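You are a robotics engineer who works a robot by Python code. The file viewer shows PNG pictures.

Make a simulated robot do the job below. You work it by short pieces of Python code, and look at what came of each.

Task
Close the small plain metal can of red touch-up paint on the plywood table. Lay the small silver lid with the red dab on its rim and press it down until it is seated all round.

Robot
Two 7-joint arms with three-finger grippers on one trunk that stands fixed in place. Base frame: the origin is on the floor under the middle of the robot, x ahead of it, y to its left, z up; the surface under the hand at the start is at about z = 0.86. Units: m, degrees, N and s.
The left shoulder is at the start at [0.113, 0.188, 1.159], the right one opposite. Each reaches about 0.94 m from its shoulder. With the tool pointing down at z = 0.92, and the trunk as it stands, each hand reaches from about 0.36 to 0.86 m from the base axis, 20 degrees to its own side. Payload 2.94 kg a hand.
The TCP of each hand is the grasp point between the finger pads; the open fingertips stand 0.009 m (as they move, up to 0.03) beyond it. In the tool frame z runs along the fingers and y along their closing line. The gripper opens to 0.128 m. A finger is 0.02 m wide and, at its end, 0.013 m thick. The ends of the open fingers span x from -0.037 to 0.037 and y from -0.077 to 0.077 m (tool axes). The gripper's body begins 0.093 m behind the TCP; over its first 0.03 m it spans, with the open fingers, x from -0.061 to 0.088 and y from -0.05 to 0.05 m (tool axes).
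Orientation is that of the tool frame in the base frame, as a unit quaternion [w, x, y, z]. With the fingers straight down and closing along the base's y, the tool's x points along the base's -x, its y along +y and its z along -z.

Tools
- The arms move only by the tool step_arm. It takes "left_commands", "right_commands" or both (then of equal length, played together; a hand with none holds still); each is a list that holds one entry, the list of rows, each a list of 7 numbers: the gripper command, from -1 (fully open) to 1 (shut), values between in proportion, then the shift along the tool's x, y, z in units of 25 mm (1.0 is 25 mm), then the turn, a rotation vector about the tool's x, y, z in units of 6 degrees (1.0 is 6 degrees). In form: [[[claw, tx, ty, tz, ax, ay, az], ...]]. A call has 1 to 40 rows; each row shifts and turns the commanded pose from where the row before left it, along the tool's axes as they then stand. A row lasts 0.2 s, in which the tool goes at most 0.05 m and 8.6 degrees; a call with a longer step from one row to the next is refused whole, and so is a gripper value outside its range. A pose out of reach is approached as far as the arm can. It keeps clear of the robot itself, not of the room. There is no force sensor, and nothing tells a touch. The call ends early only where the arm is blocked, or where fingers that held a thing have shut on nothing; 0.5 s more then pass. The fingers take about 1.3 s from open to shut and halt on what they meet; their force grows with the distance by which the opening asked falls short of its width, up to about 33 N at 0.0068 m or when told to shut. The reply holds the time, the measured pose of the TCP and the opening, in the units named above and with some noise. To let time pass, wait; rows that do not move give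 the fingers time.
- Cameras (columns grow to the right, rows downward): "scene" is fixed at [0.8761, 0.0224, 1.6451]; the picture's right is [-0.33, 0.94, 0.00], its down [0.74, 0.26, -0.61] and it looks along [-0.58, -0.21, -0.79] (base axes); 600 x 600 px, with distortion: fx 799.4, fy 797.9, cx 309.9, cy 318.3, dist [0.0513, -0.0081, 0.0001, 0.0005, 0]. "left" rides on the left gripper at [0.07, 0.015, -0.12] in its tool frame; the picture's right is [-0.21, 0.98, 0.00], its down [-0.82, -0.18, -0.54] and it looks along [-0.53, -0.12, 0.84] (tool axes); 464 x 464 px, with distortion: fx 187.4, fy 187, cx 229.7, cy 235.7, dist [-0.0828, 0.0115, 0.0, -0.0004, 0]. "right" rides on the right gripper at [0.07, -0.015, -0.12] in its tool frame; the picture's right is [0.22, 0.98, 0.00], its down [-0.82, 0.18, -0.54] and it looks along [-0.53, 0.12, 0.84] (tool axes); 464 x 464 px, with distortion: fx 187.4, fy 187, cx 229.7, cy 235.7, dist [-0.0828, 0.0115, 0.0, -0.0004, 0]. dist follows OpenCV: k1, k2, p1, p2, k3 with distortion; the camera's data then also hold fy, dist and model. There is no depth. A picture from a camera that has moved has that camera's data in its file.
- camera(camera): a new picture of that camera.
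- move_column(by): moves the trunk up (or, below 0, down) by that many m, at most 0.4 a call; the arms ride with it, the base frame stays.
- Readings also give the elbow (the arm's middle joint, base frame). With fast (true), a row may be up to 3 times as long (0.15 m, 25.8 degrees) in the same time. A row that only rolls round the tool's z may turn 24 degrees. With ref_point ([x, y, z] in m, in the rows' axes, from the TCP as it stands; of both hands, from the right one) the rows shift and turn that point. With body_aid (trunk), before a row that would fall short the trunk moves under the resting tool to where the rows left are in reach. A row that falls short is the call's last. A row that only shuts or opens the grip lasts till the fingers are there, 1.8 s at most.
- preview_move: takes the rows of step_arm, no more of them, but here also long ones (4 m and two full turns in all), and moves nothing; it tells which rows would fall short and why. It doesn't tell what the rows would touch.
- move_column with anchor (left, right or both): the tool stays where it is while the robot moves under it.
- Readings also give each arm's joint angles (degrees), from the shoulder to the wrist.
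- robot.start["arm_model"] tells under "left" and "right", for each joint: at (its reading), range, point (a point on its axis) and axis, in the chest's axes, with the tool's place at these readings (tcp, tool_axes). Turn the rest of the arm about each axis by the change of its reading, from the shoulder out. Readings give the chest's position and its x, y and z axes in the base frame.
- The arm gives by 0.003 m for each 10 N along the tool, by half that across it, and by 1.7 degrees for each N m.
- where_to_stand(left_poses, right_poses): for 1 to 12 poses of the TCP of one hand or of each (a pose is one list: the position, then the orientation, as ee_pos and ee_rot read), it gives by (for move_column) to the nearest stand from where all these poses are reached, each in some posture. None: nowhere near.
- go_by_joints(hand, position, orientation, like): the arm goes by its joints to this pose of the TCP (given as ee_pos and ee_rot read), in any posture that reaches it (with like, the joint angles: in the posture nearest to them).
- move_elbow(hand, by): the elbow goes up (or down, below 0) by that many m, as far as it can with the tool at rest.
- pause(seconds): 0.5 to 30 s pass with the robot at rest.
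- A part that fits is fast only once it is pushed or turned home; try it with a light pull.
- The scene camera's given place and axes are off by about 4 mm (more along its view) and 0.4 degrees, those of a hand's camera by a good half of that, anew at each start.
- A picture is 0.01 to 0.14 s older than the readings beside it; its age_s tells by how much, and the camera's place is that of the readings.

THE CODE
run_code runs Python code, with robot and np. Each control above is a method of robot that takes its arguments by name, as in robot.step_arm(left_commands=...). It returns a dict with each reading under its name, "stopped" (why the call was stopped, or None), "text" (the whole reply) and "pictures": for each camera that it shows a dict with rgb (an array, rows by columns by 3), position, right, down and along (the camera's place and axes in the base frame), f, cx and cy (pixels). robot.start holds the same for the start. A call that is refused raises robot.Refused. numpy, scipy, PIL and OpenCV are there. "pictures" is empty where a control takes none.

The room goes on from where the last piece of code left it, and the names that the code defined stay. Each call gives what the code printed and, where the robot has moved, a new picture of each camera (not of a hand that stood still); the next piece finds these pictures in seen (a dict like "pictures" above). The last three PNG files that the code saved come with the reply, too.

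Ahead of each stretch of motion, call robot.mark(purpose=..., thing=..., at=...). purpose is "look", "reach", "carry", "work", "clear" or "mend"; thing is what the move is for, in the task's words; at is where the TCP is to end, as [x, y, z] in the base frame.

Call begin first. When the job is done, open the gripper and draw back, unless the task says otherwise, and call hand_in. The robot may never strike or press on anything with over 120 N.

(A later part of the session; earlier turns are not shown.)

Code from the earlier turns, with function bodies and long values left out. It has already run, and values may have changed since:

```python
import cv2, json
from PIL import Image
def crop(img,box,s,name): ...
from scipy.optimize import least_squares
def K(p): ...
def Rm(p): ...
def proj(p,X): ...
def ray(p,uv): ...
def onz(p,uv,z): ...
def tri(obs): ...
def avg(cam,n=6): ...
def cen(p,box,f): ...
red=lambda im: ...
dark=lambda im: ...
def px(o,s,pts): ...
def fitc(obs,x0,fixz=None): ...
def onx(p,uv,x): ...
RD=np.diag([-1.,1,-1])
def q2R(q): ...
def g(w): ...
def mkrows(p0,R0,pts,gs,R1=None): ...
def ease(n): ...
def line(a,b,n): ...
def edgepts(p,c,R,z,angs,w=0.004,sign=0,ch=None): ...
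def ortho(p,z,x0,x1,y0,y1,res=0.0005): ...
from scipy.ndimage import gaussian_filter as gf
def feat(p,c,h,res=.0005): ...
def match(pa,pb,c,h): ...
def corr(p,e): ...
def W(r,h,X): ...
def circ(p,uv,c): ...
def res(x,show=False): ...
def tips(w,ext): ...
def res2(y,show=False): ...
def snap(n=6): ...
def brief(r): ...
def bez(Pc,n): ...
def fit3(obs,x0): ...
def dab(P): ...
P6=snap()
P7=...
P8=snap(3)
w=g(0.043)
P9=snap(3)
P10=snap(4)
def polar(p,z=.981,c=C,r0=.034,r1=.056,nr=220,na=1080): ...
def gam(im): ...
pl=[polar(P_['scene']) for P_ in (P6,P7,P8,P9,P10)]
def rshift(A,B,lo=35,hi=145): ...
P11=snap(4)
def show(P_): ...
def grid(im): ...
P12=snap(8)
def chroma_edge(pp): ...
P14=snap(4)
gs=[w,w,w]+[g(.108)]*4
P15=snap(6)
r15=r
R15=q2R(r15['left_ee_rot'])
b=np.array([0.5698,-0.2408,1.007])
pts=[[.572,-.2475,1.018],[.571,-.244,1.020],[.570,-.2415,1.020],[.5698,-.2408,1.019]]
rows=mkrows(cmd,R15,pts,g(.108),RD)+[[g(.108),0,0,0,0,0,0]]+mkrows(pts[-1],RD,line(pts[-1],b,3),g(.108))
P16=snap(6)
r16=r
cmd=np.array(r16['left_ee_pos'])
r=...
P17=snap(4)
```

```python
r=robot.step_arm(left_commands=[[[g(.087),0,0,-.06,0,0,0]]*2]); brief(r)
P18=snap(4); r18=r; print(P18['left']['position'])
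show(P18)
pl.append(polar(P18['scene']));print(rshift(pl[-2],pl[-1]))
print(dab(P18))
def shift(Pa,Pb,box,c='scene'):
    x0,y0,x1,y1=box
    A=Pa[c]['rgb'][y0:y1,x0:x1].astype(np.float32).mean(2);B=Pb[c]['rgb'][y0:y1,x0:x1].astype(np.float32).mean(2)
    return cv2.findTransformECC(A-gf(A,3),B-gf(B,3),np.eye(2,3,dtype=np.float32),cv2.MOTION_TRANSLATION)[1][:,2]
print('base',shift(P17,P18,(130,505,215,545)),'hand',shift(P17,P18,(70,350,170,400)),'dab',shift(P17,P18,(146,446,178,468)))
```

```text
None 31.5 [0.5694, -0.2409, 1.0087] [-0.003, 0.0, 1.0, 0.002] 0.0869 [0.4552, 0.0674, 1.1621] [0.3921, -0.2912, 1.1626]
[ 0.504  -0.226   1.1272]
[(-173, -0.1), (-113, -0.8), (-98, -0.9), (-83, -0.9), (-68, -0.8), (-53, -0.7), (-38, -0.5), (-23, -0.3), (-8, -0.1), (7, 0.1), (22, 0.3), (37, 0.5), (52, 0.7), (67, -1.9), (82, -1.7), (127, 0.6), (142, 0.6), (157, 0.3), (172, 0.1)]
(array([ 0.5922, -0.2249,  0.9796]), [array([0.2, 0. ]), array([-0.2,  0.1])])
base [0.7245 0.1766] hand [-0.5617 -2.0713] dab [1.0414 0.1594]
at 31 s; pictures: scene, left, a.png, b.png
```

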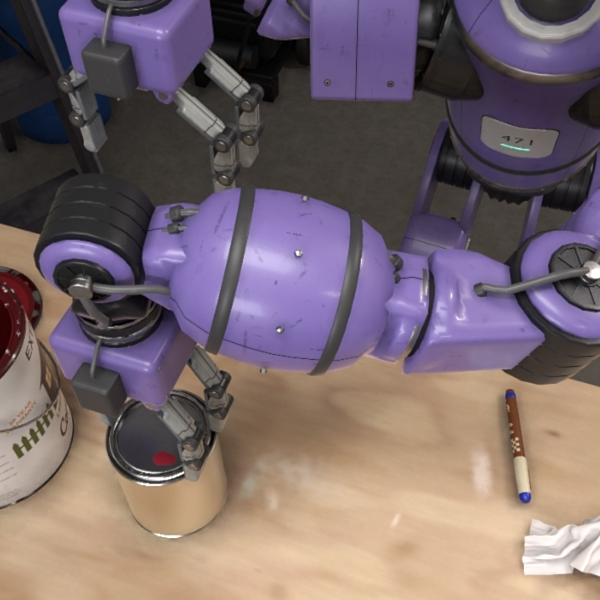

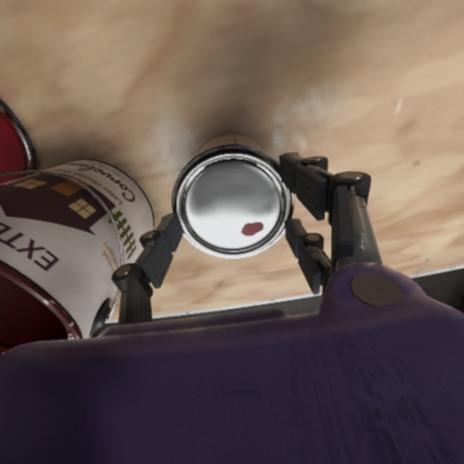

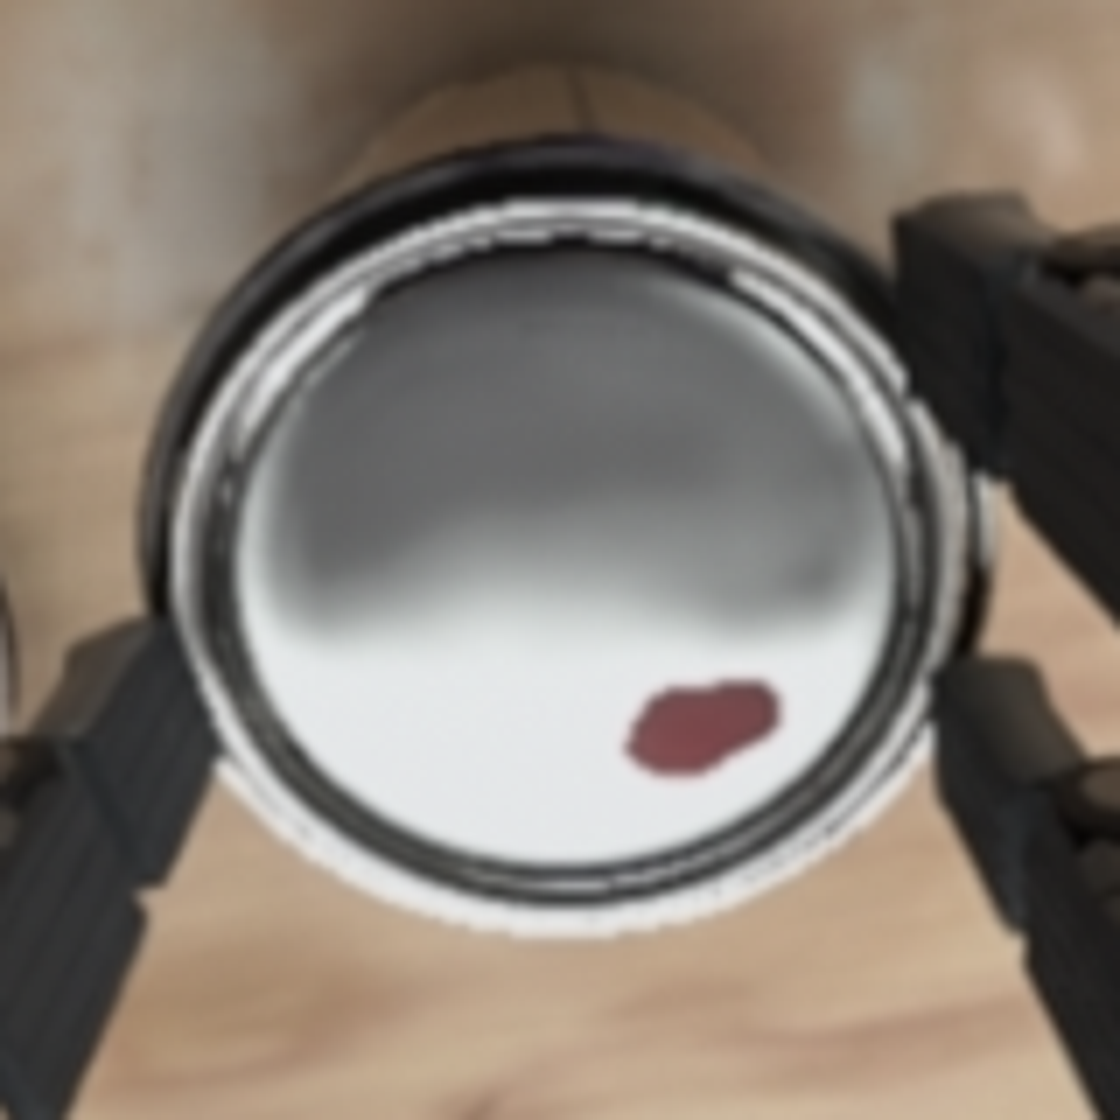

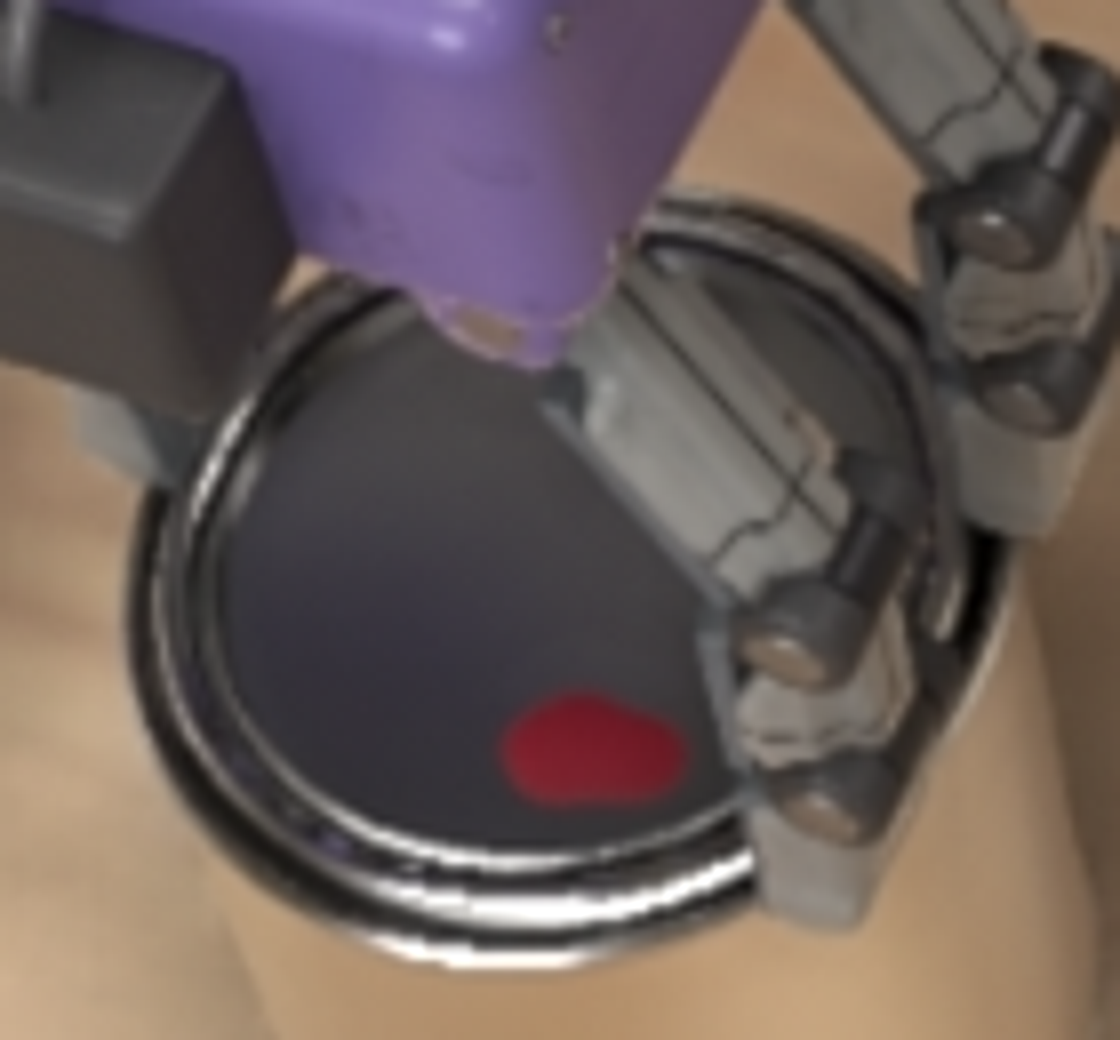

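```python
def fitshift(d):
    a=np.radians([k for k,_ in d]);v=np.array([x for _,x in d])
    s=least_squares(lambda x:x[0]*np.cos(a)+x[1]*np.sin(a)-v,[0,0],loss='cauchy',f_scale=.1);return s.x.round(2)
P18=snap(8)
def both(Pa,Pb):
    A,B=polar(Pa['scene']),polar(Pb['scene']);ea,eb=chroma_edge(A),chroma_edge(B)
    c=fitshift([(k,eb[k]-ea[k]) for k in ea if k in eb]);l=fitshift(rshift(A,B))
    return 'can',c,'lid',l,'rel',(l-c).round(2)
for n,P_ in [(6,P6),(8,P8),(9,P9),(10,P10),(11,P11),(12,P12),(14,P14),(15,P15),(16,P16),(17,P17),(18,P18)]: print(n,*both(P7,P_))
print('17->18',*both(P17,P18))
Image.fromarray(np.vstack([grid(polar(P_['left'])) for P_ in (P6,P16,P17,P18)])).save('c.png')
```

```text
6 can [-0.    0.02] lid [0.03 0.  ] rel [ 0.03 -0.02]
8 can [-0.01  0.01] lid [-0.36  0.15] rel [-0.35  0.14]
9 can [ 0.19 -0.19] lid [ 0.25 -0.33] rel [ 0.06 -0.14]
10 can [ 0.16 -0.19] lid [ 0.24 -0.08] rel [0.08 0.11]
11 can [ 0.17 -0.22] lid [ 0.17 -0.68] rel [ 0.   -0.46]
12 can [ 0.17 -0.24] lid [ 0.08 -0.75] rel [-0.09 -0.51]
14 can [ 0.15 -0.25] lid [ 0.   -0.78] rel [-0.15 -0.53]
15 can [ 0.13 -0.24] lid [ 0.08 -0.77] rel [-0.05 -0.53]
16 can [ 0.13 -0.27] lid [ 0.07 -0.72] rel [-0.06 -0.45]
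17 can [ 0.14 -0.35] lid [ 0.14 -0.83] rel [ 0.   -0.48]
18 can [0.11 0.46] lid [0.12 0.05] rel [ 0.01 -0.41]
17->18 can [-0.03  0.75] lid [0.01 0.87] rel [0.04 0.12]
at 31 s; pictures: c.png
```

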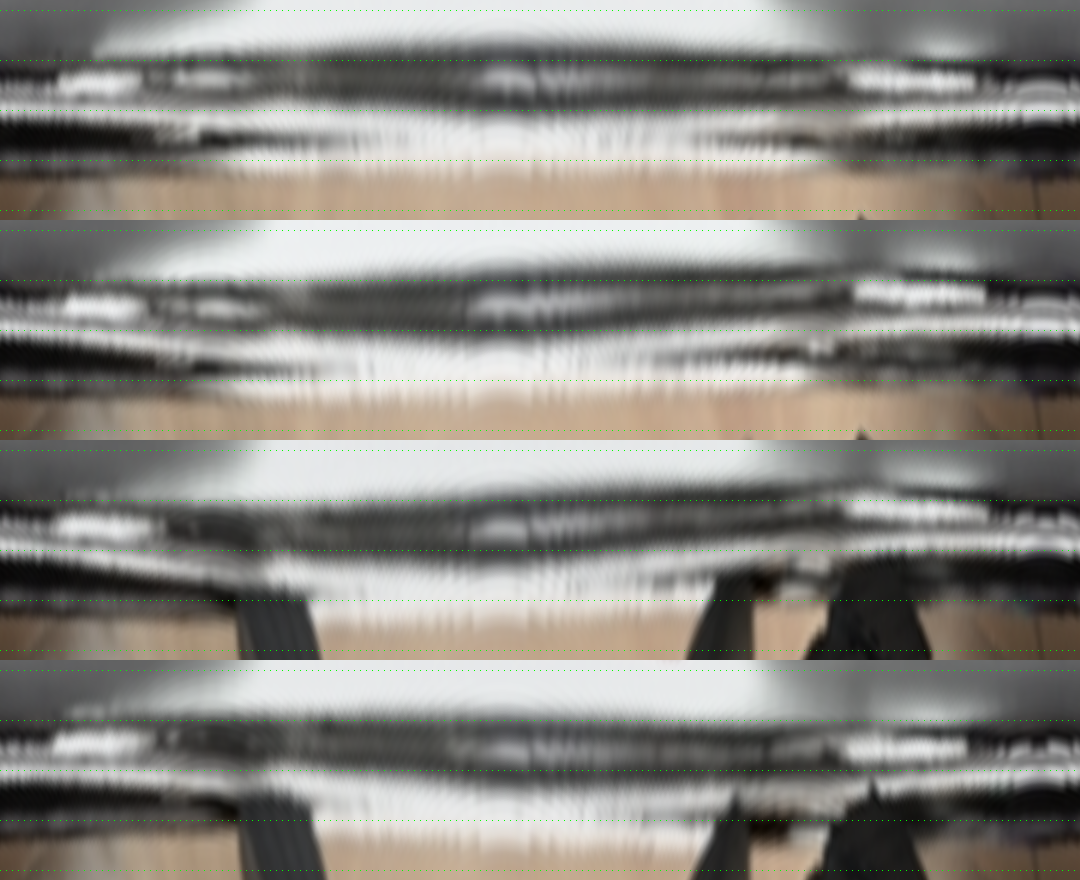

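```python
robot.mark(purpose="work",thing="light pull on the small silver lid",at=[0.570,-0.2405,1.005])
go=g(.102); gc=g(.087)
r=robot.step_arm(left_commands=[[[go,0,0,0,0,0,0],[go,0,.01,.08,0,0,0],[go,0,.01,.08,0,0,0],[gc,0,0,0,0,0,0]]]); brief(r)
P19=snap(4); r19=r; print(P19['left']['position'],'hand vs 17',shift(P17,P19,(70,350,170,400)),*both(P7,P19))
if r['stopped'] is None and r['left_opening']>0.0885:
    r=robot.step_arm(left_commands=[[[gc,0,0,-.04,0,0,-.1],[gc,0,0,-.02,0,0,-.3],[gc,0,0,-.01,0,0,-.3]]]); brief(r)
    P20=snap(6); r20=r; print(P20['left']['position'],*both(P7,P20))
    print(dab(P19),dab(P20))
    show(P20)
    Image.fromarray(np.vstack([gam(polar(P_['left'],r0=.015,r1=.066,nr=400)) for P_ in (P19,P20)])).save('c.png')
```

```text
None 33.2 [0.5692, -0.2408, 1.0059] [-0.002, -0.001, 1.0, 0.002] 0.0889 [0.4576, 0.0679, 1.16] [0.3922, -0.2911, 1.1624]
[ 0.5043 -0.2269  1.1219] hand vs 17 [ 0.7868 -0.4949] can [ 0.09 -0.04] lid [ 0.1 -0.5] rel [ 0.01 -0.46]
None 34.1 [0.5691, -0.2406, 1.0063] [-0.002, -0.034, 0.999, 0.004] 0.0889 [0.4606, 0.0668, 1.1596] [0.3926, -0.2911, 1.1623]
[ 0.5024 -0.2313  1.1234] can [-0.15  0.37] lid [-0.17 -0.07] rel [-0.02 -0.44]
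(array([ 0.5918, -0.2261,  0.9786]), [array([0., 0.]), array([ 0., -0.])]) (array([ 0.5907, -0.2241,  0.9786]), [array([0.2, 0. ]), array([-0.1,  0.1])])
at 34 s; pictures: scene, left, a.png, b.png, c.png
```

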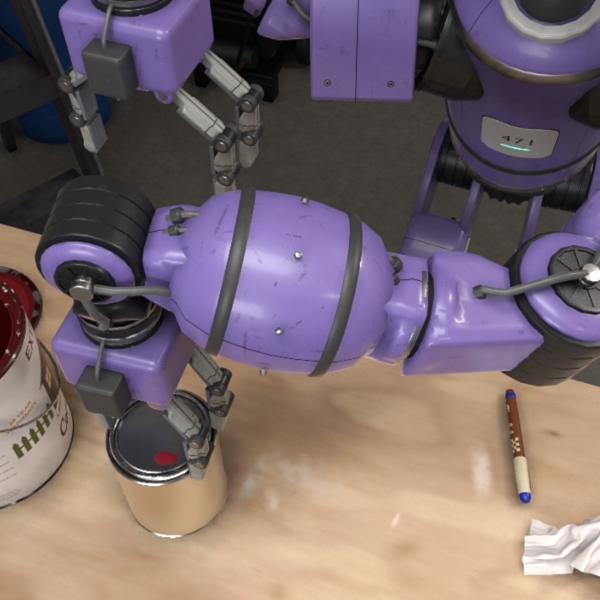

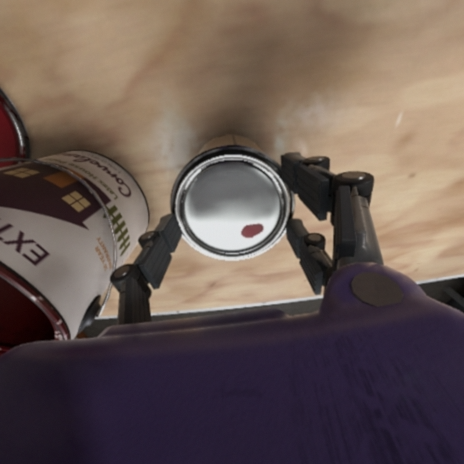

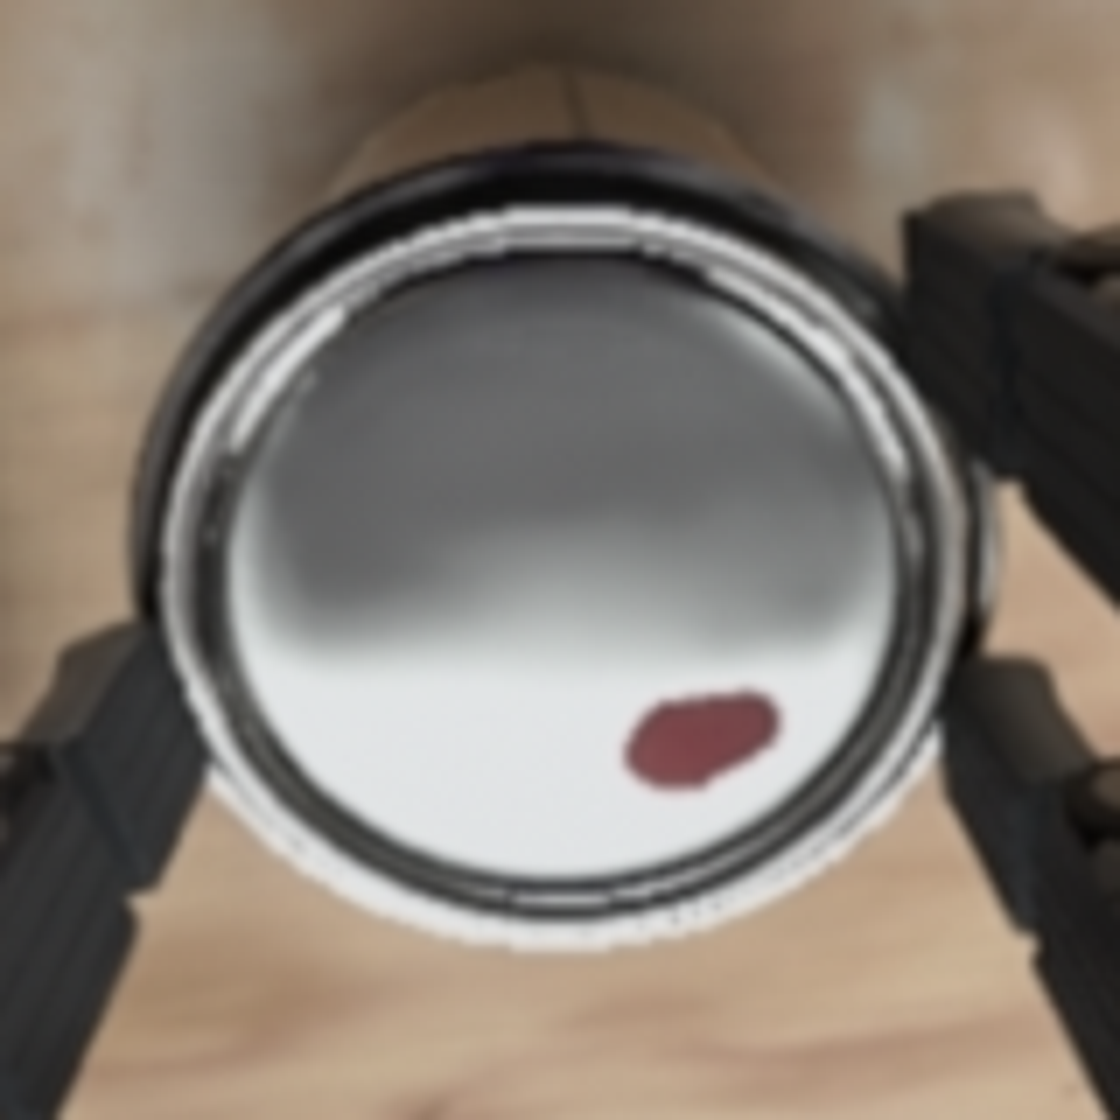

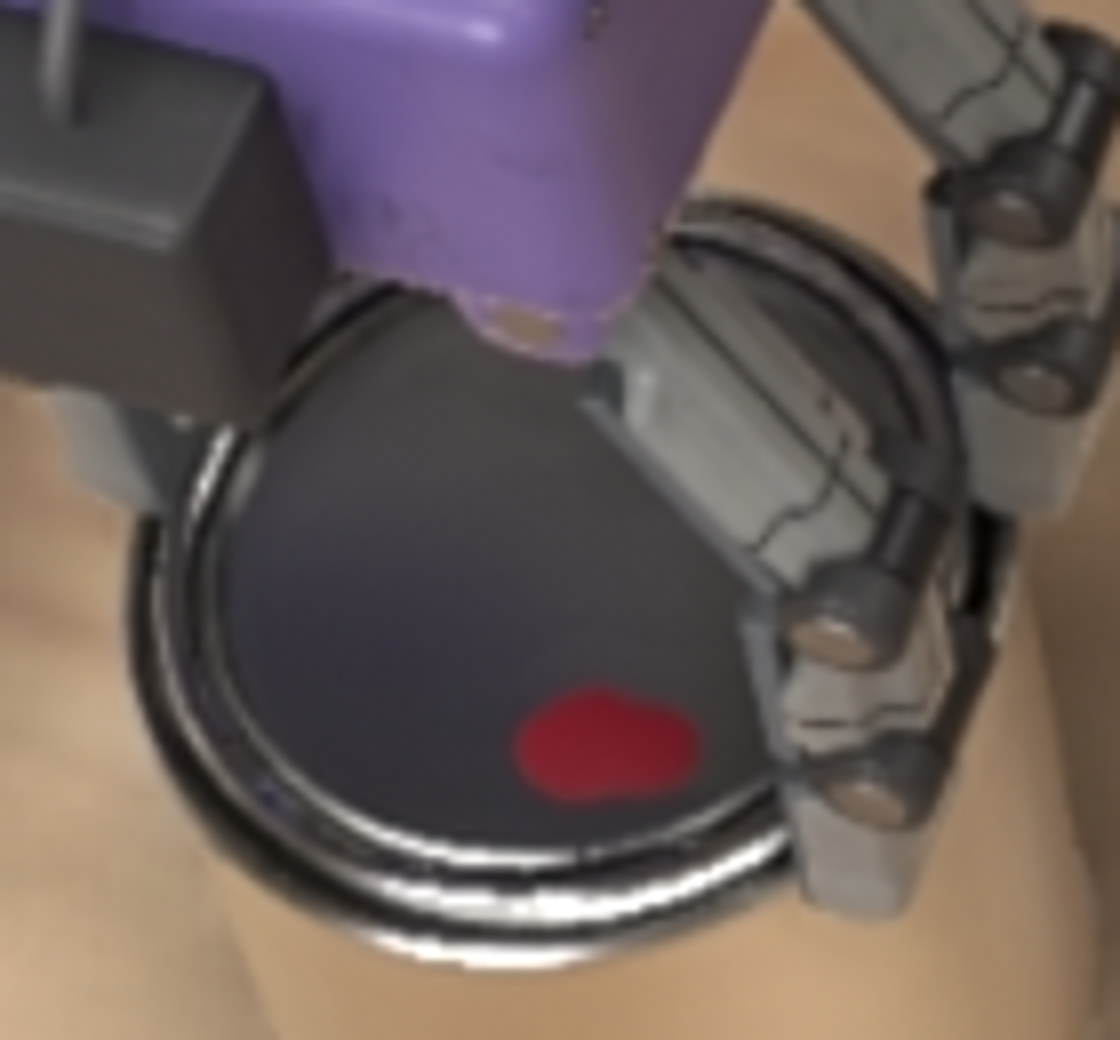

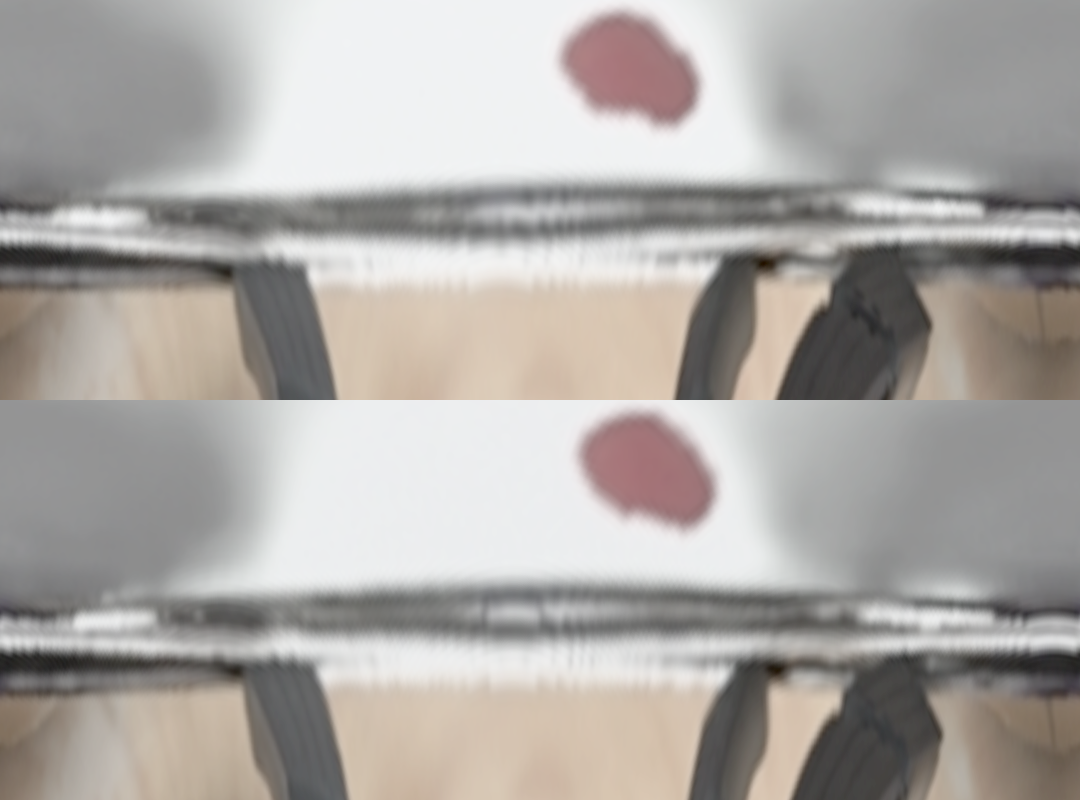

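```python
cur=np.array(r20['left_ee_pos']);R20=q2R(r20['left_ee_rot'])
end=np.array([0.525,0.0,1.10])
pts=bez([cur,cur+[0,.03,.022],[.55,-.09,1.02],end],11)
rows=[[g(.112),0,0,0,0,0,0]]+mkrows(cur,R20,pts,-1,RD)
t=robot.preview_move(left_commands=[rows])['text'];print(t)
if 'every row' in t:
    robot.mark(purpose="clear",thing="closed small can",at=end.tolist())
    r=robot.step_arm(left_commands=[rows]); print(r['text'])
    P21=snap(6); print(*both(P7,P21))
    crop(P21['scene']['rgb'],(90,370,250,550),6,'a.png')
    crop(P21['right']['rgb'],(180,200,300,320),8,'b.png')
```

```text
every row is in reach
t: 37.4
left_ee_pos: [0.5243, 0.0014, 1.0992]
left_ee_rot: [-0.002, -0.001, 1.0, -0.004]
left_opening: 0.1278
left_joint angles: [122.7, 51.7, -56.3, 102.8, 103.6, -108.6, 82.5]
left_elbow: [0.4492, 0.3097, 1.222]
right_ee_pos: [0.3915, -0.2923, 1.1606]
right_ee_rot: [-0.001, -0.001, 1.0, 0.0]
right_opening: 0.1279
right_joint angles: [50.2, 118.1, 14.4, 120.3, -51.0, 102.3, -132.3]
right_elbow: [0.1576, -0.5137, 1.3083]
left joints allow a turn about the tool's z of: [250.0, -10.0]
trunk travel left (down, up): [-0.353, 0.194]
chest position: [0.0641, -0.0006, 1.1521]
chest axes: [[0.852, -0.0001, -0.5236], [0.0, 1.0, -0.0001], [0.5236, 0.0, 0.852]]
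can [-0.43  0.35] lid [-0.41 -0.05] rel [ 0.02 -0.4 ]
at 37 s; pictures: scene, left, a.png, b.png
```

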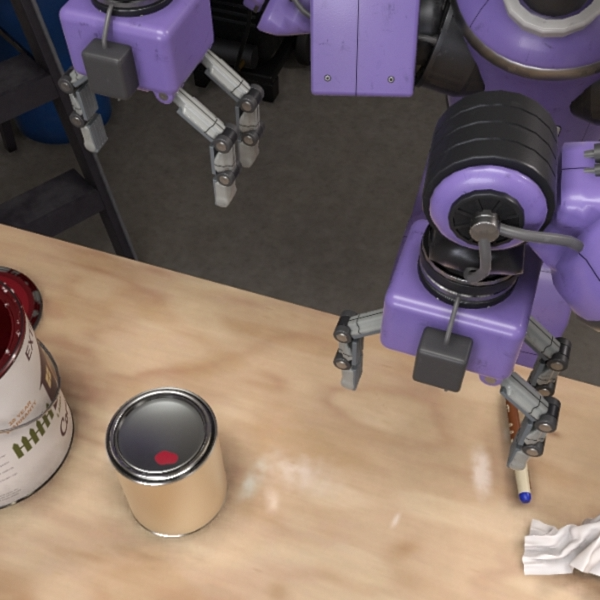

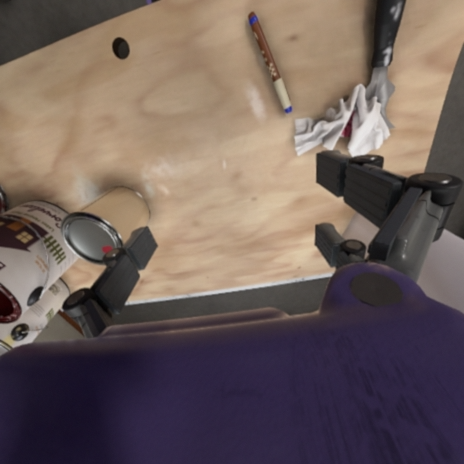

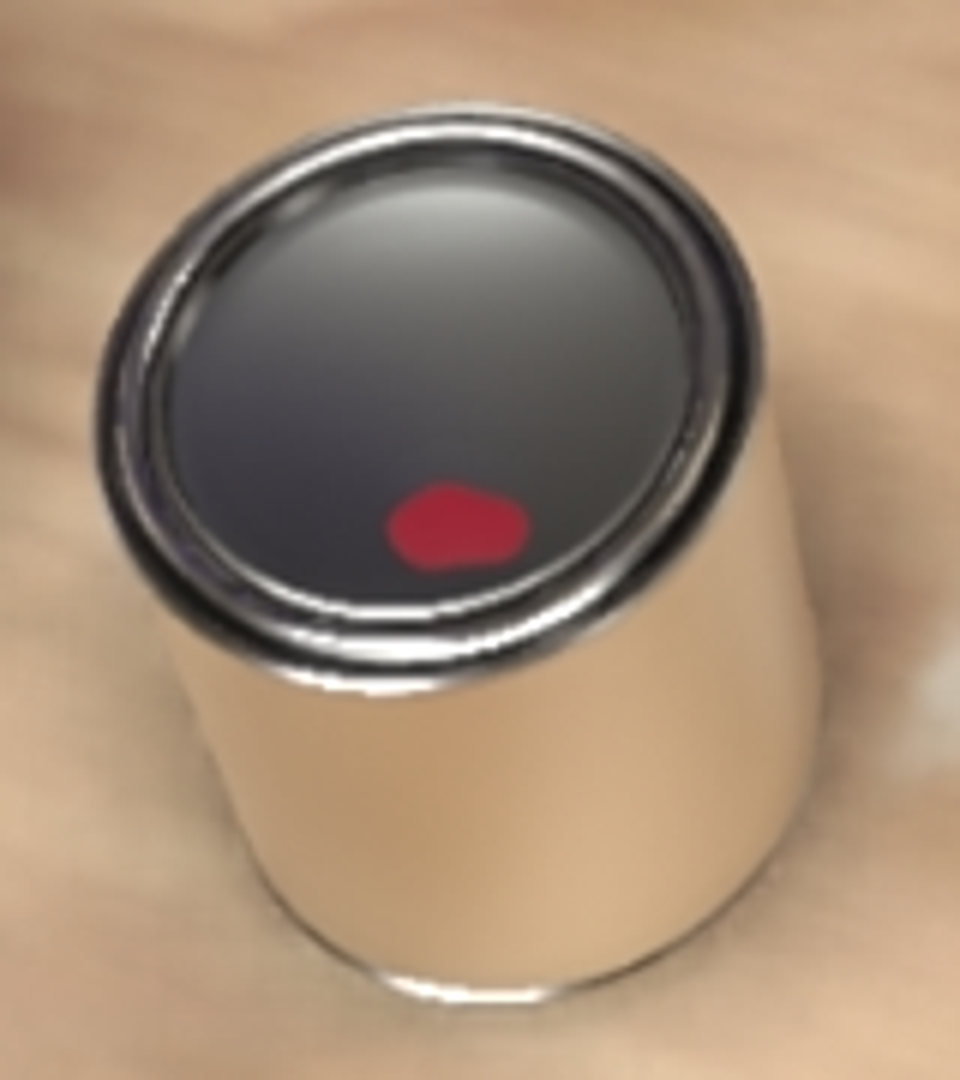

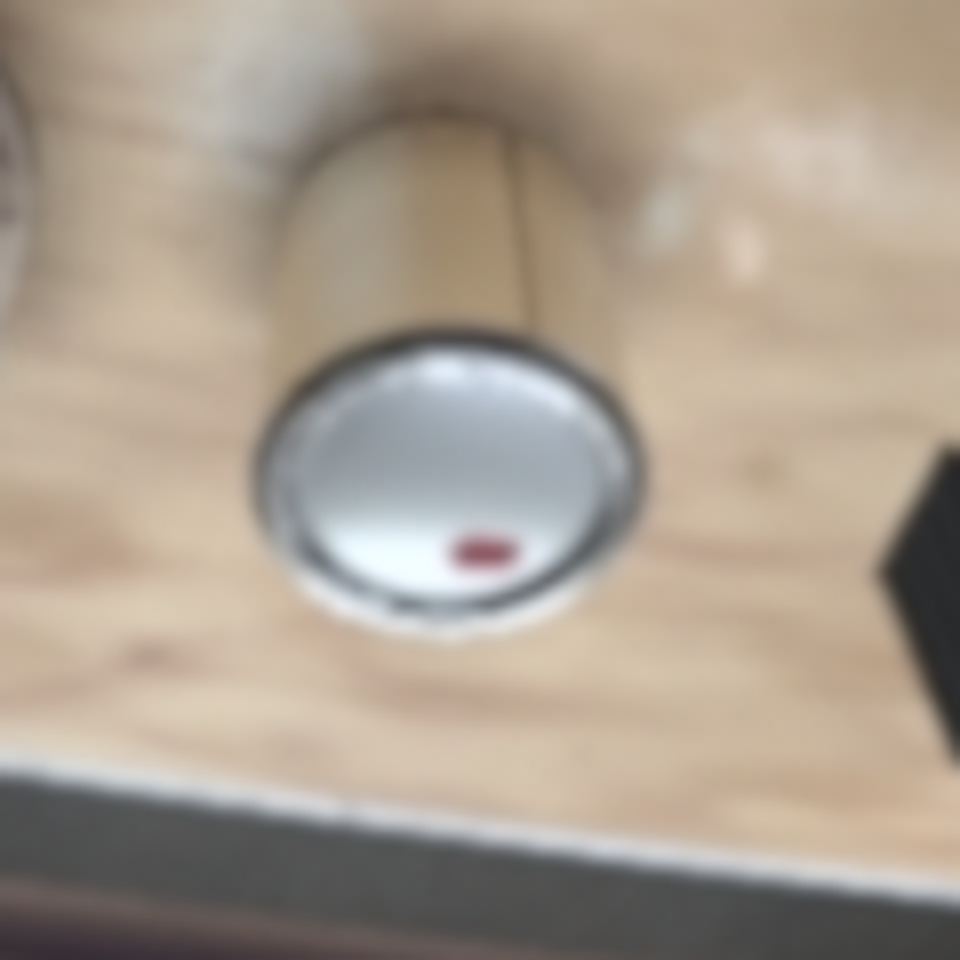

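Request:
hand_in()

```text
Handed in.
```

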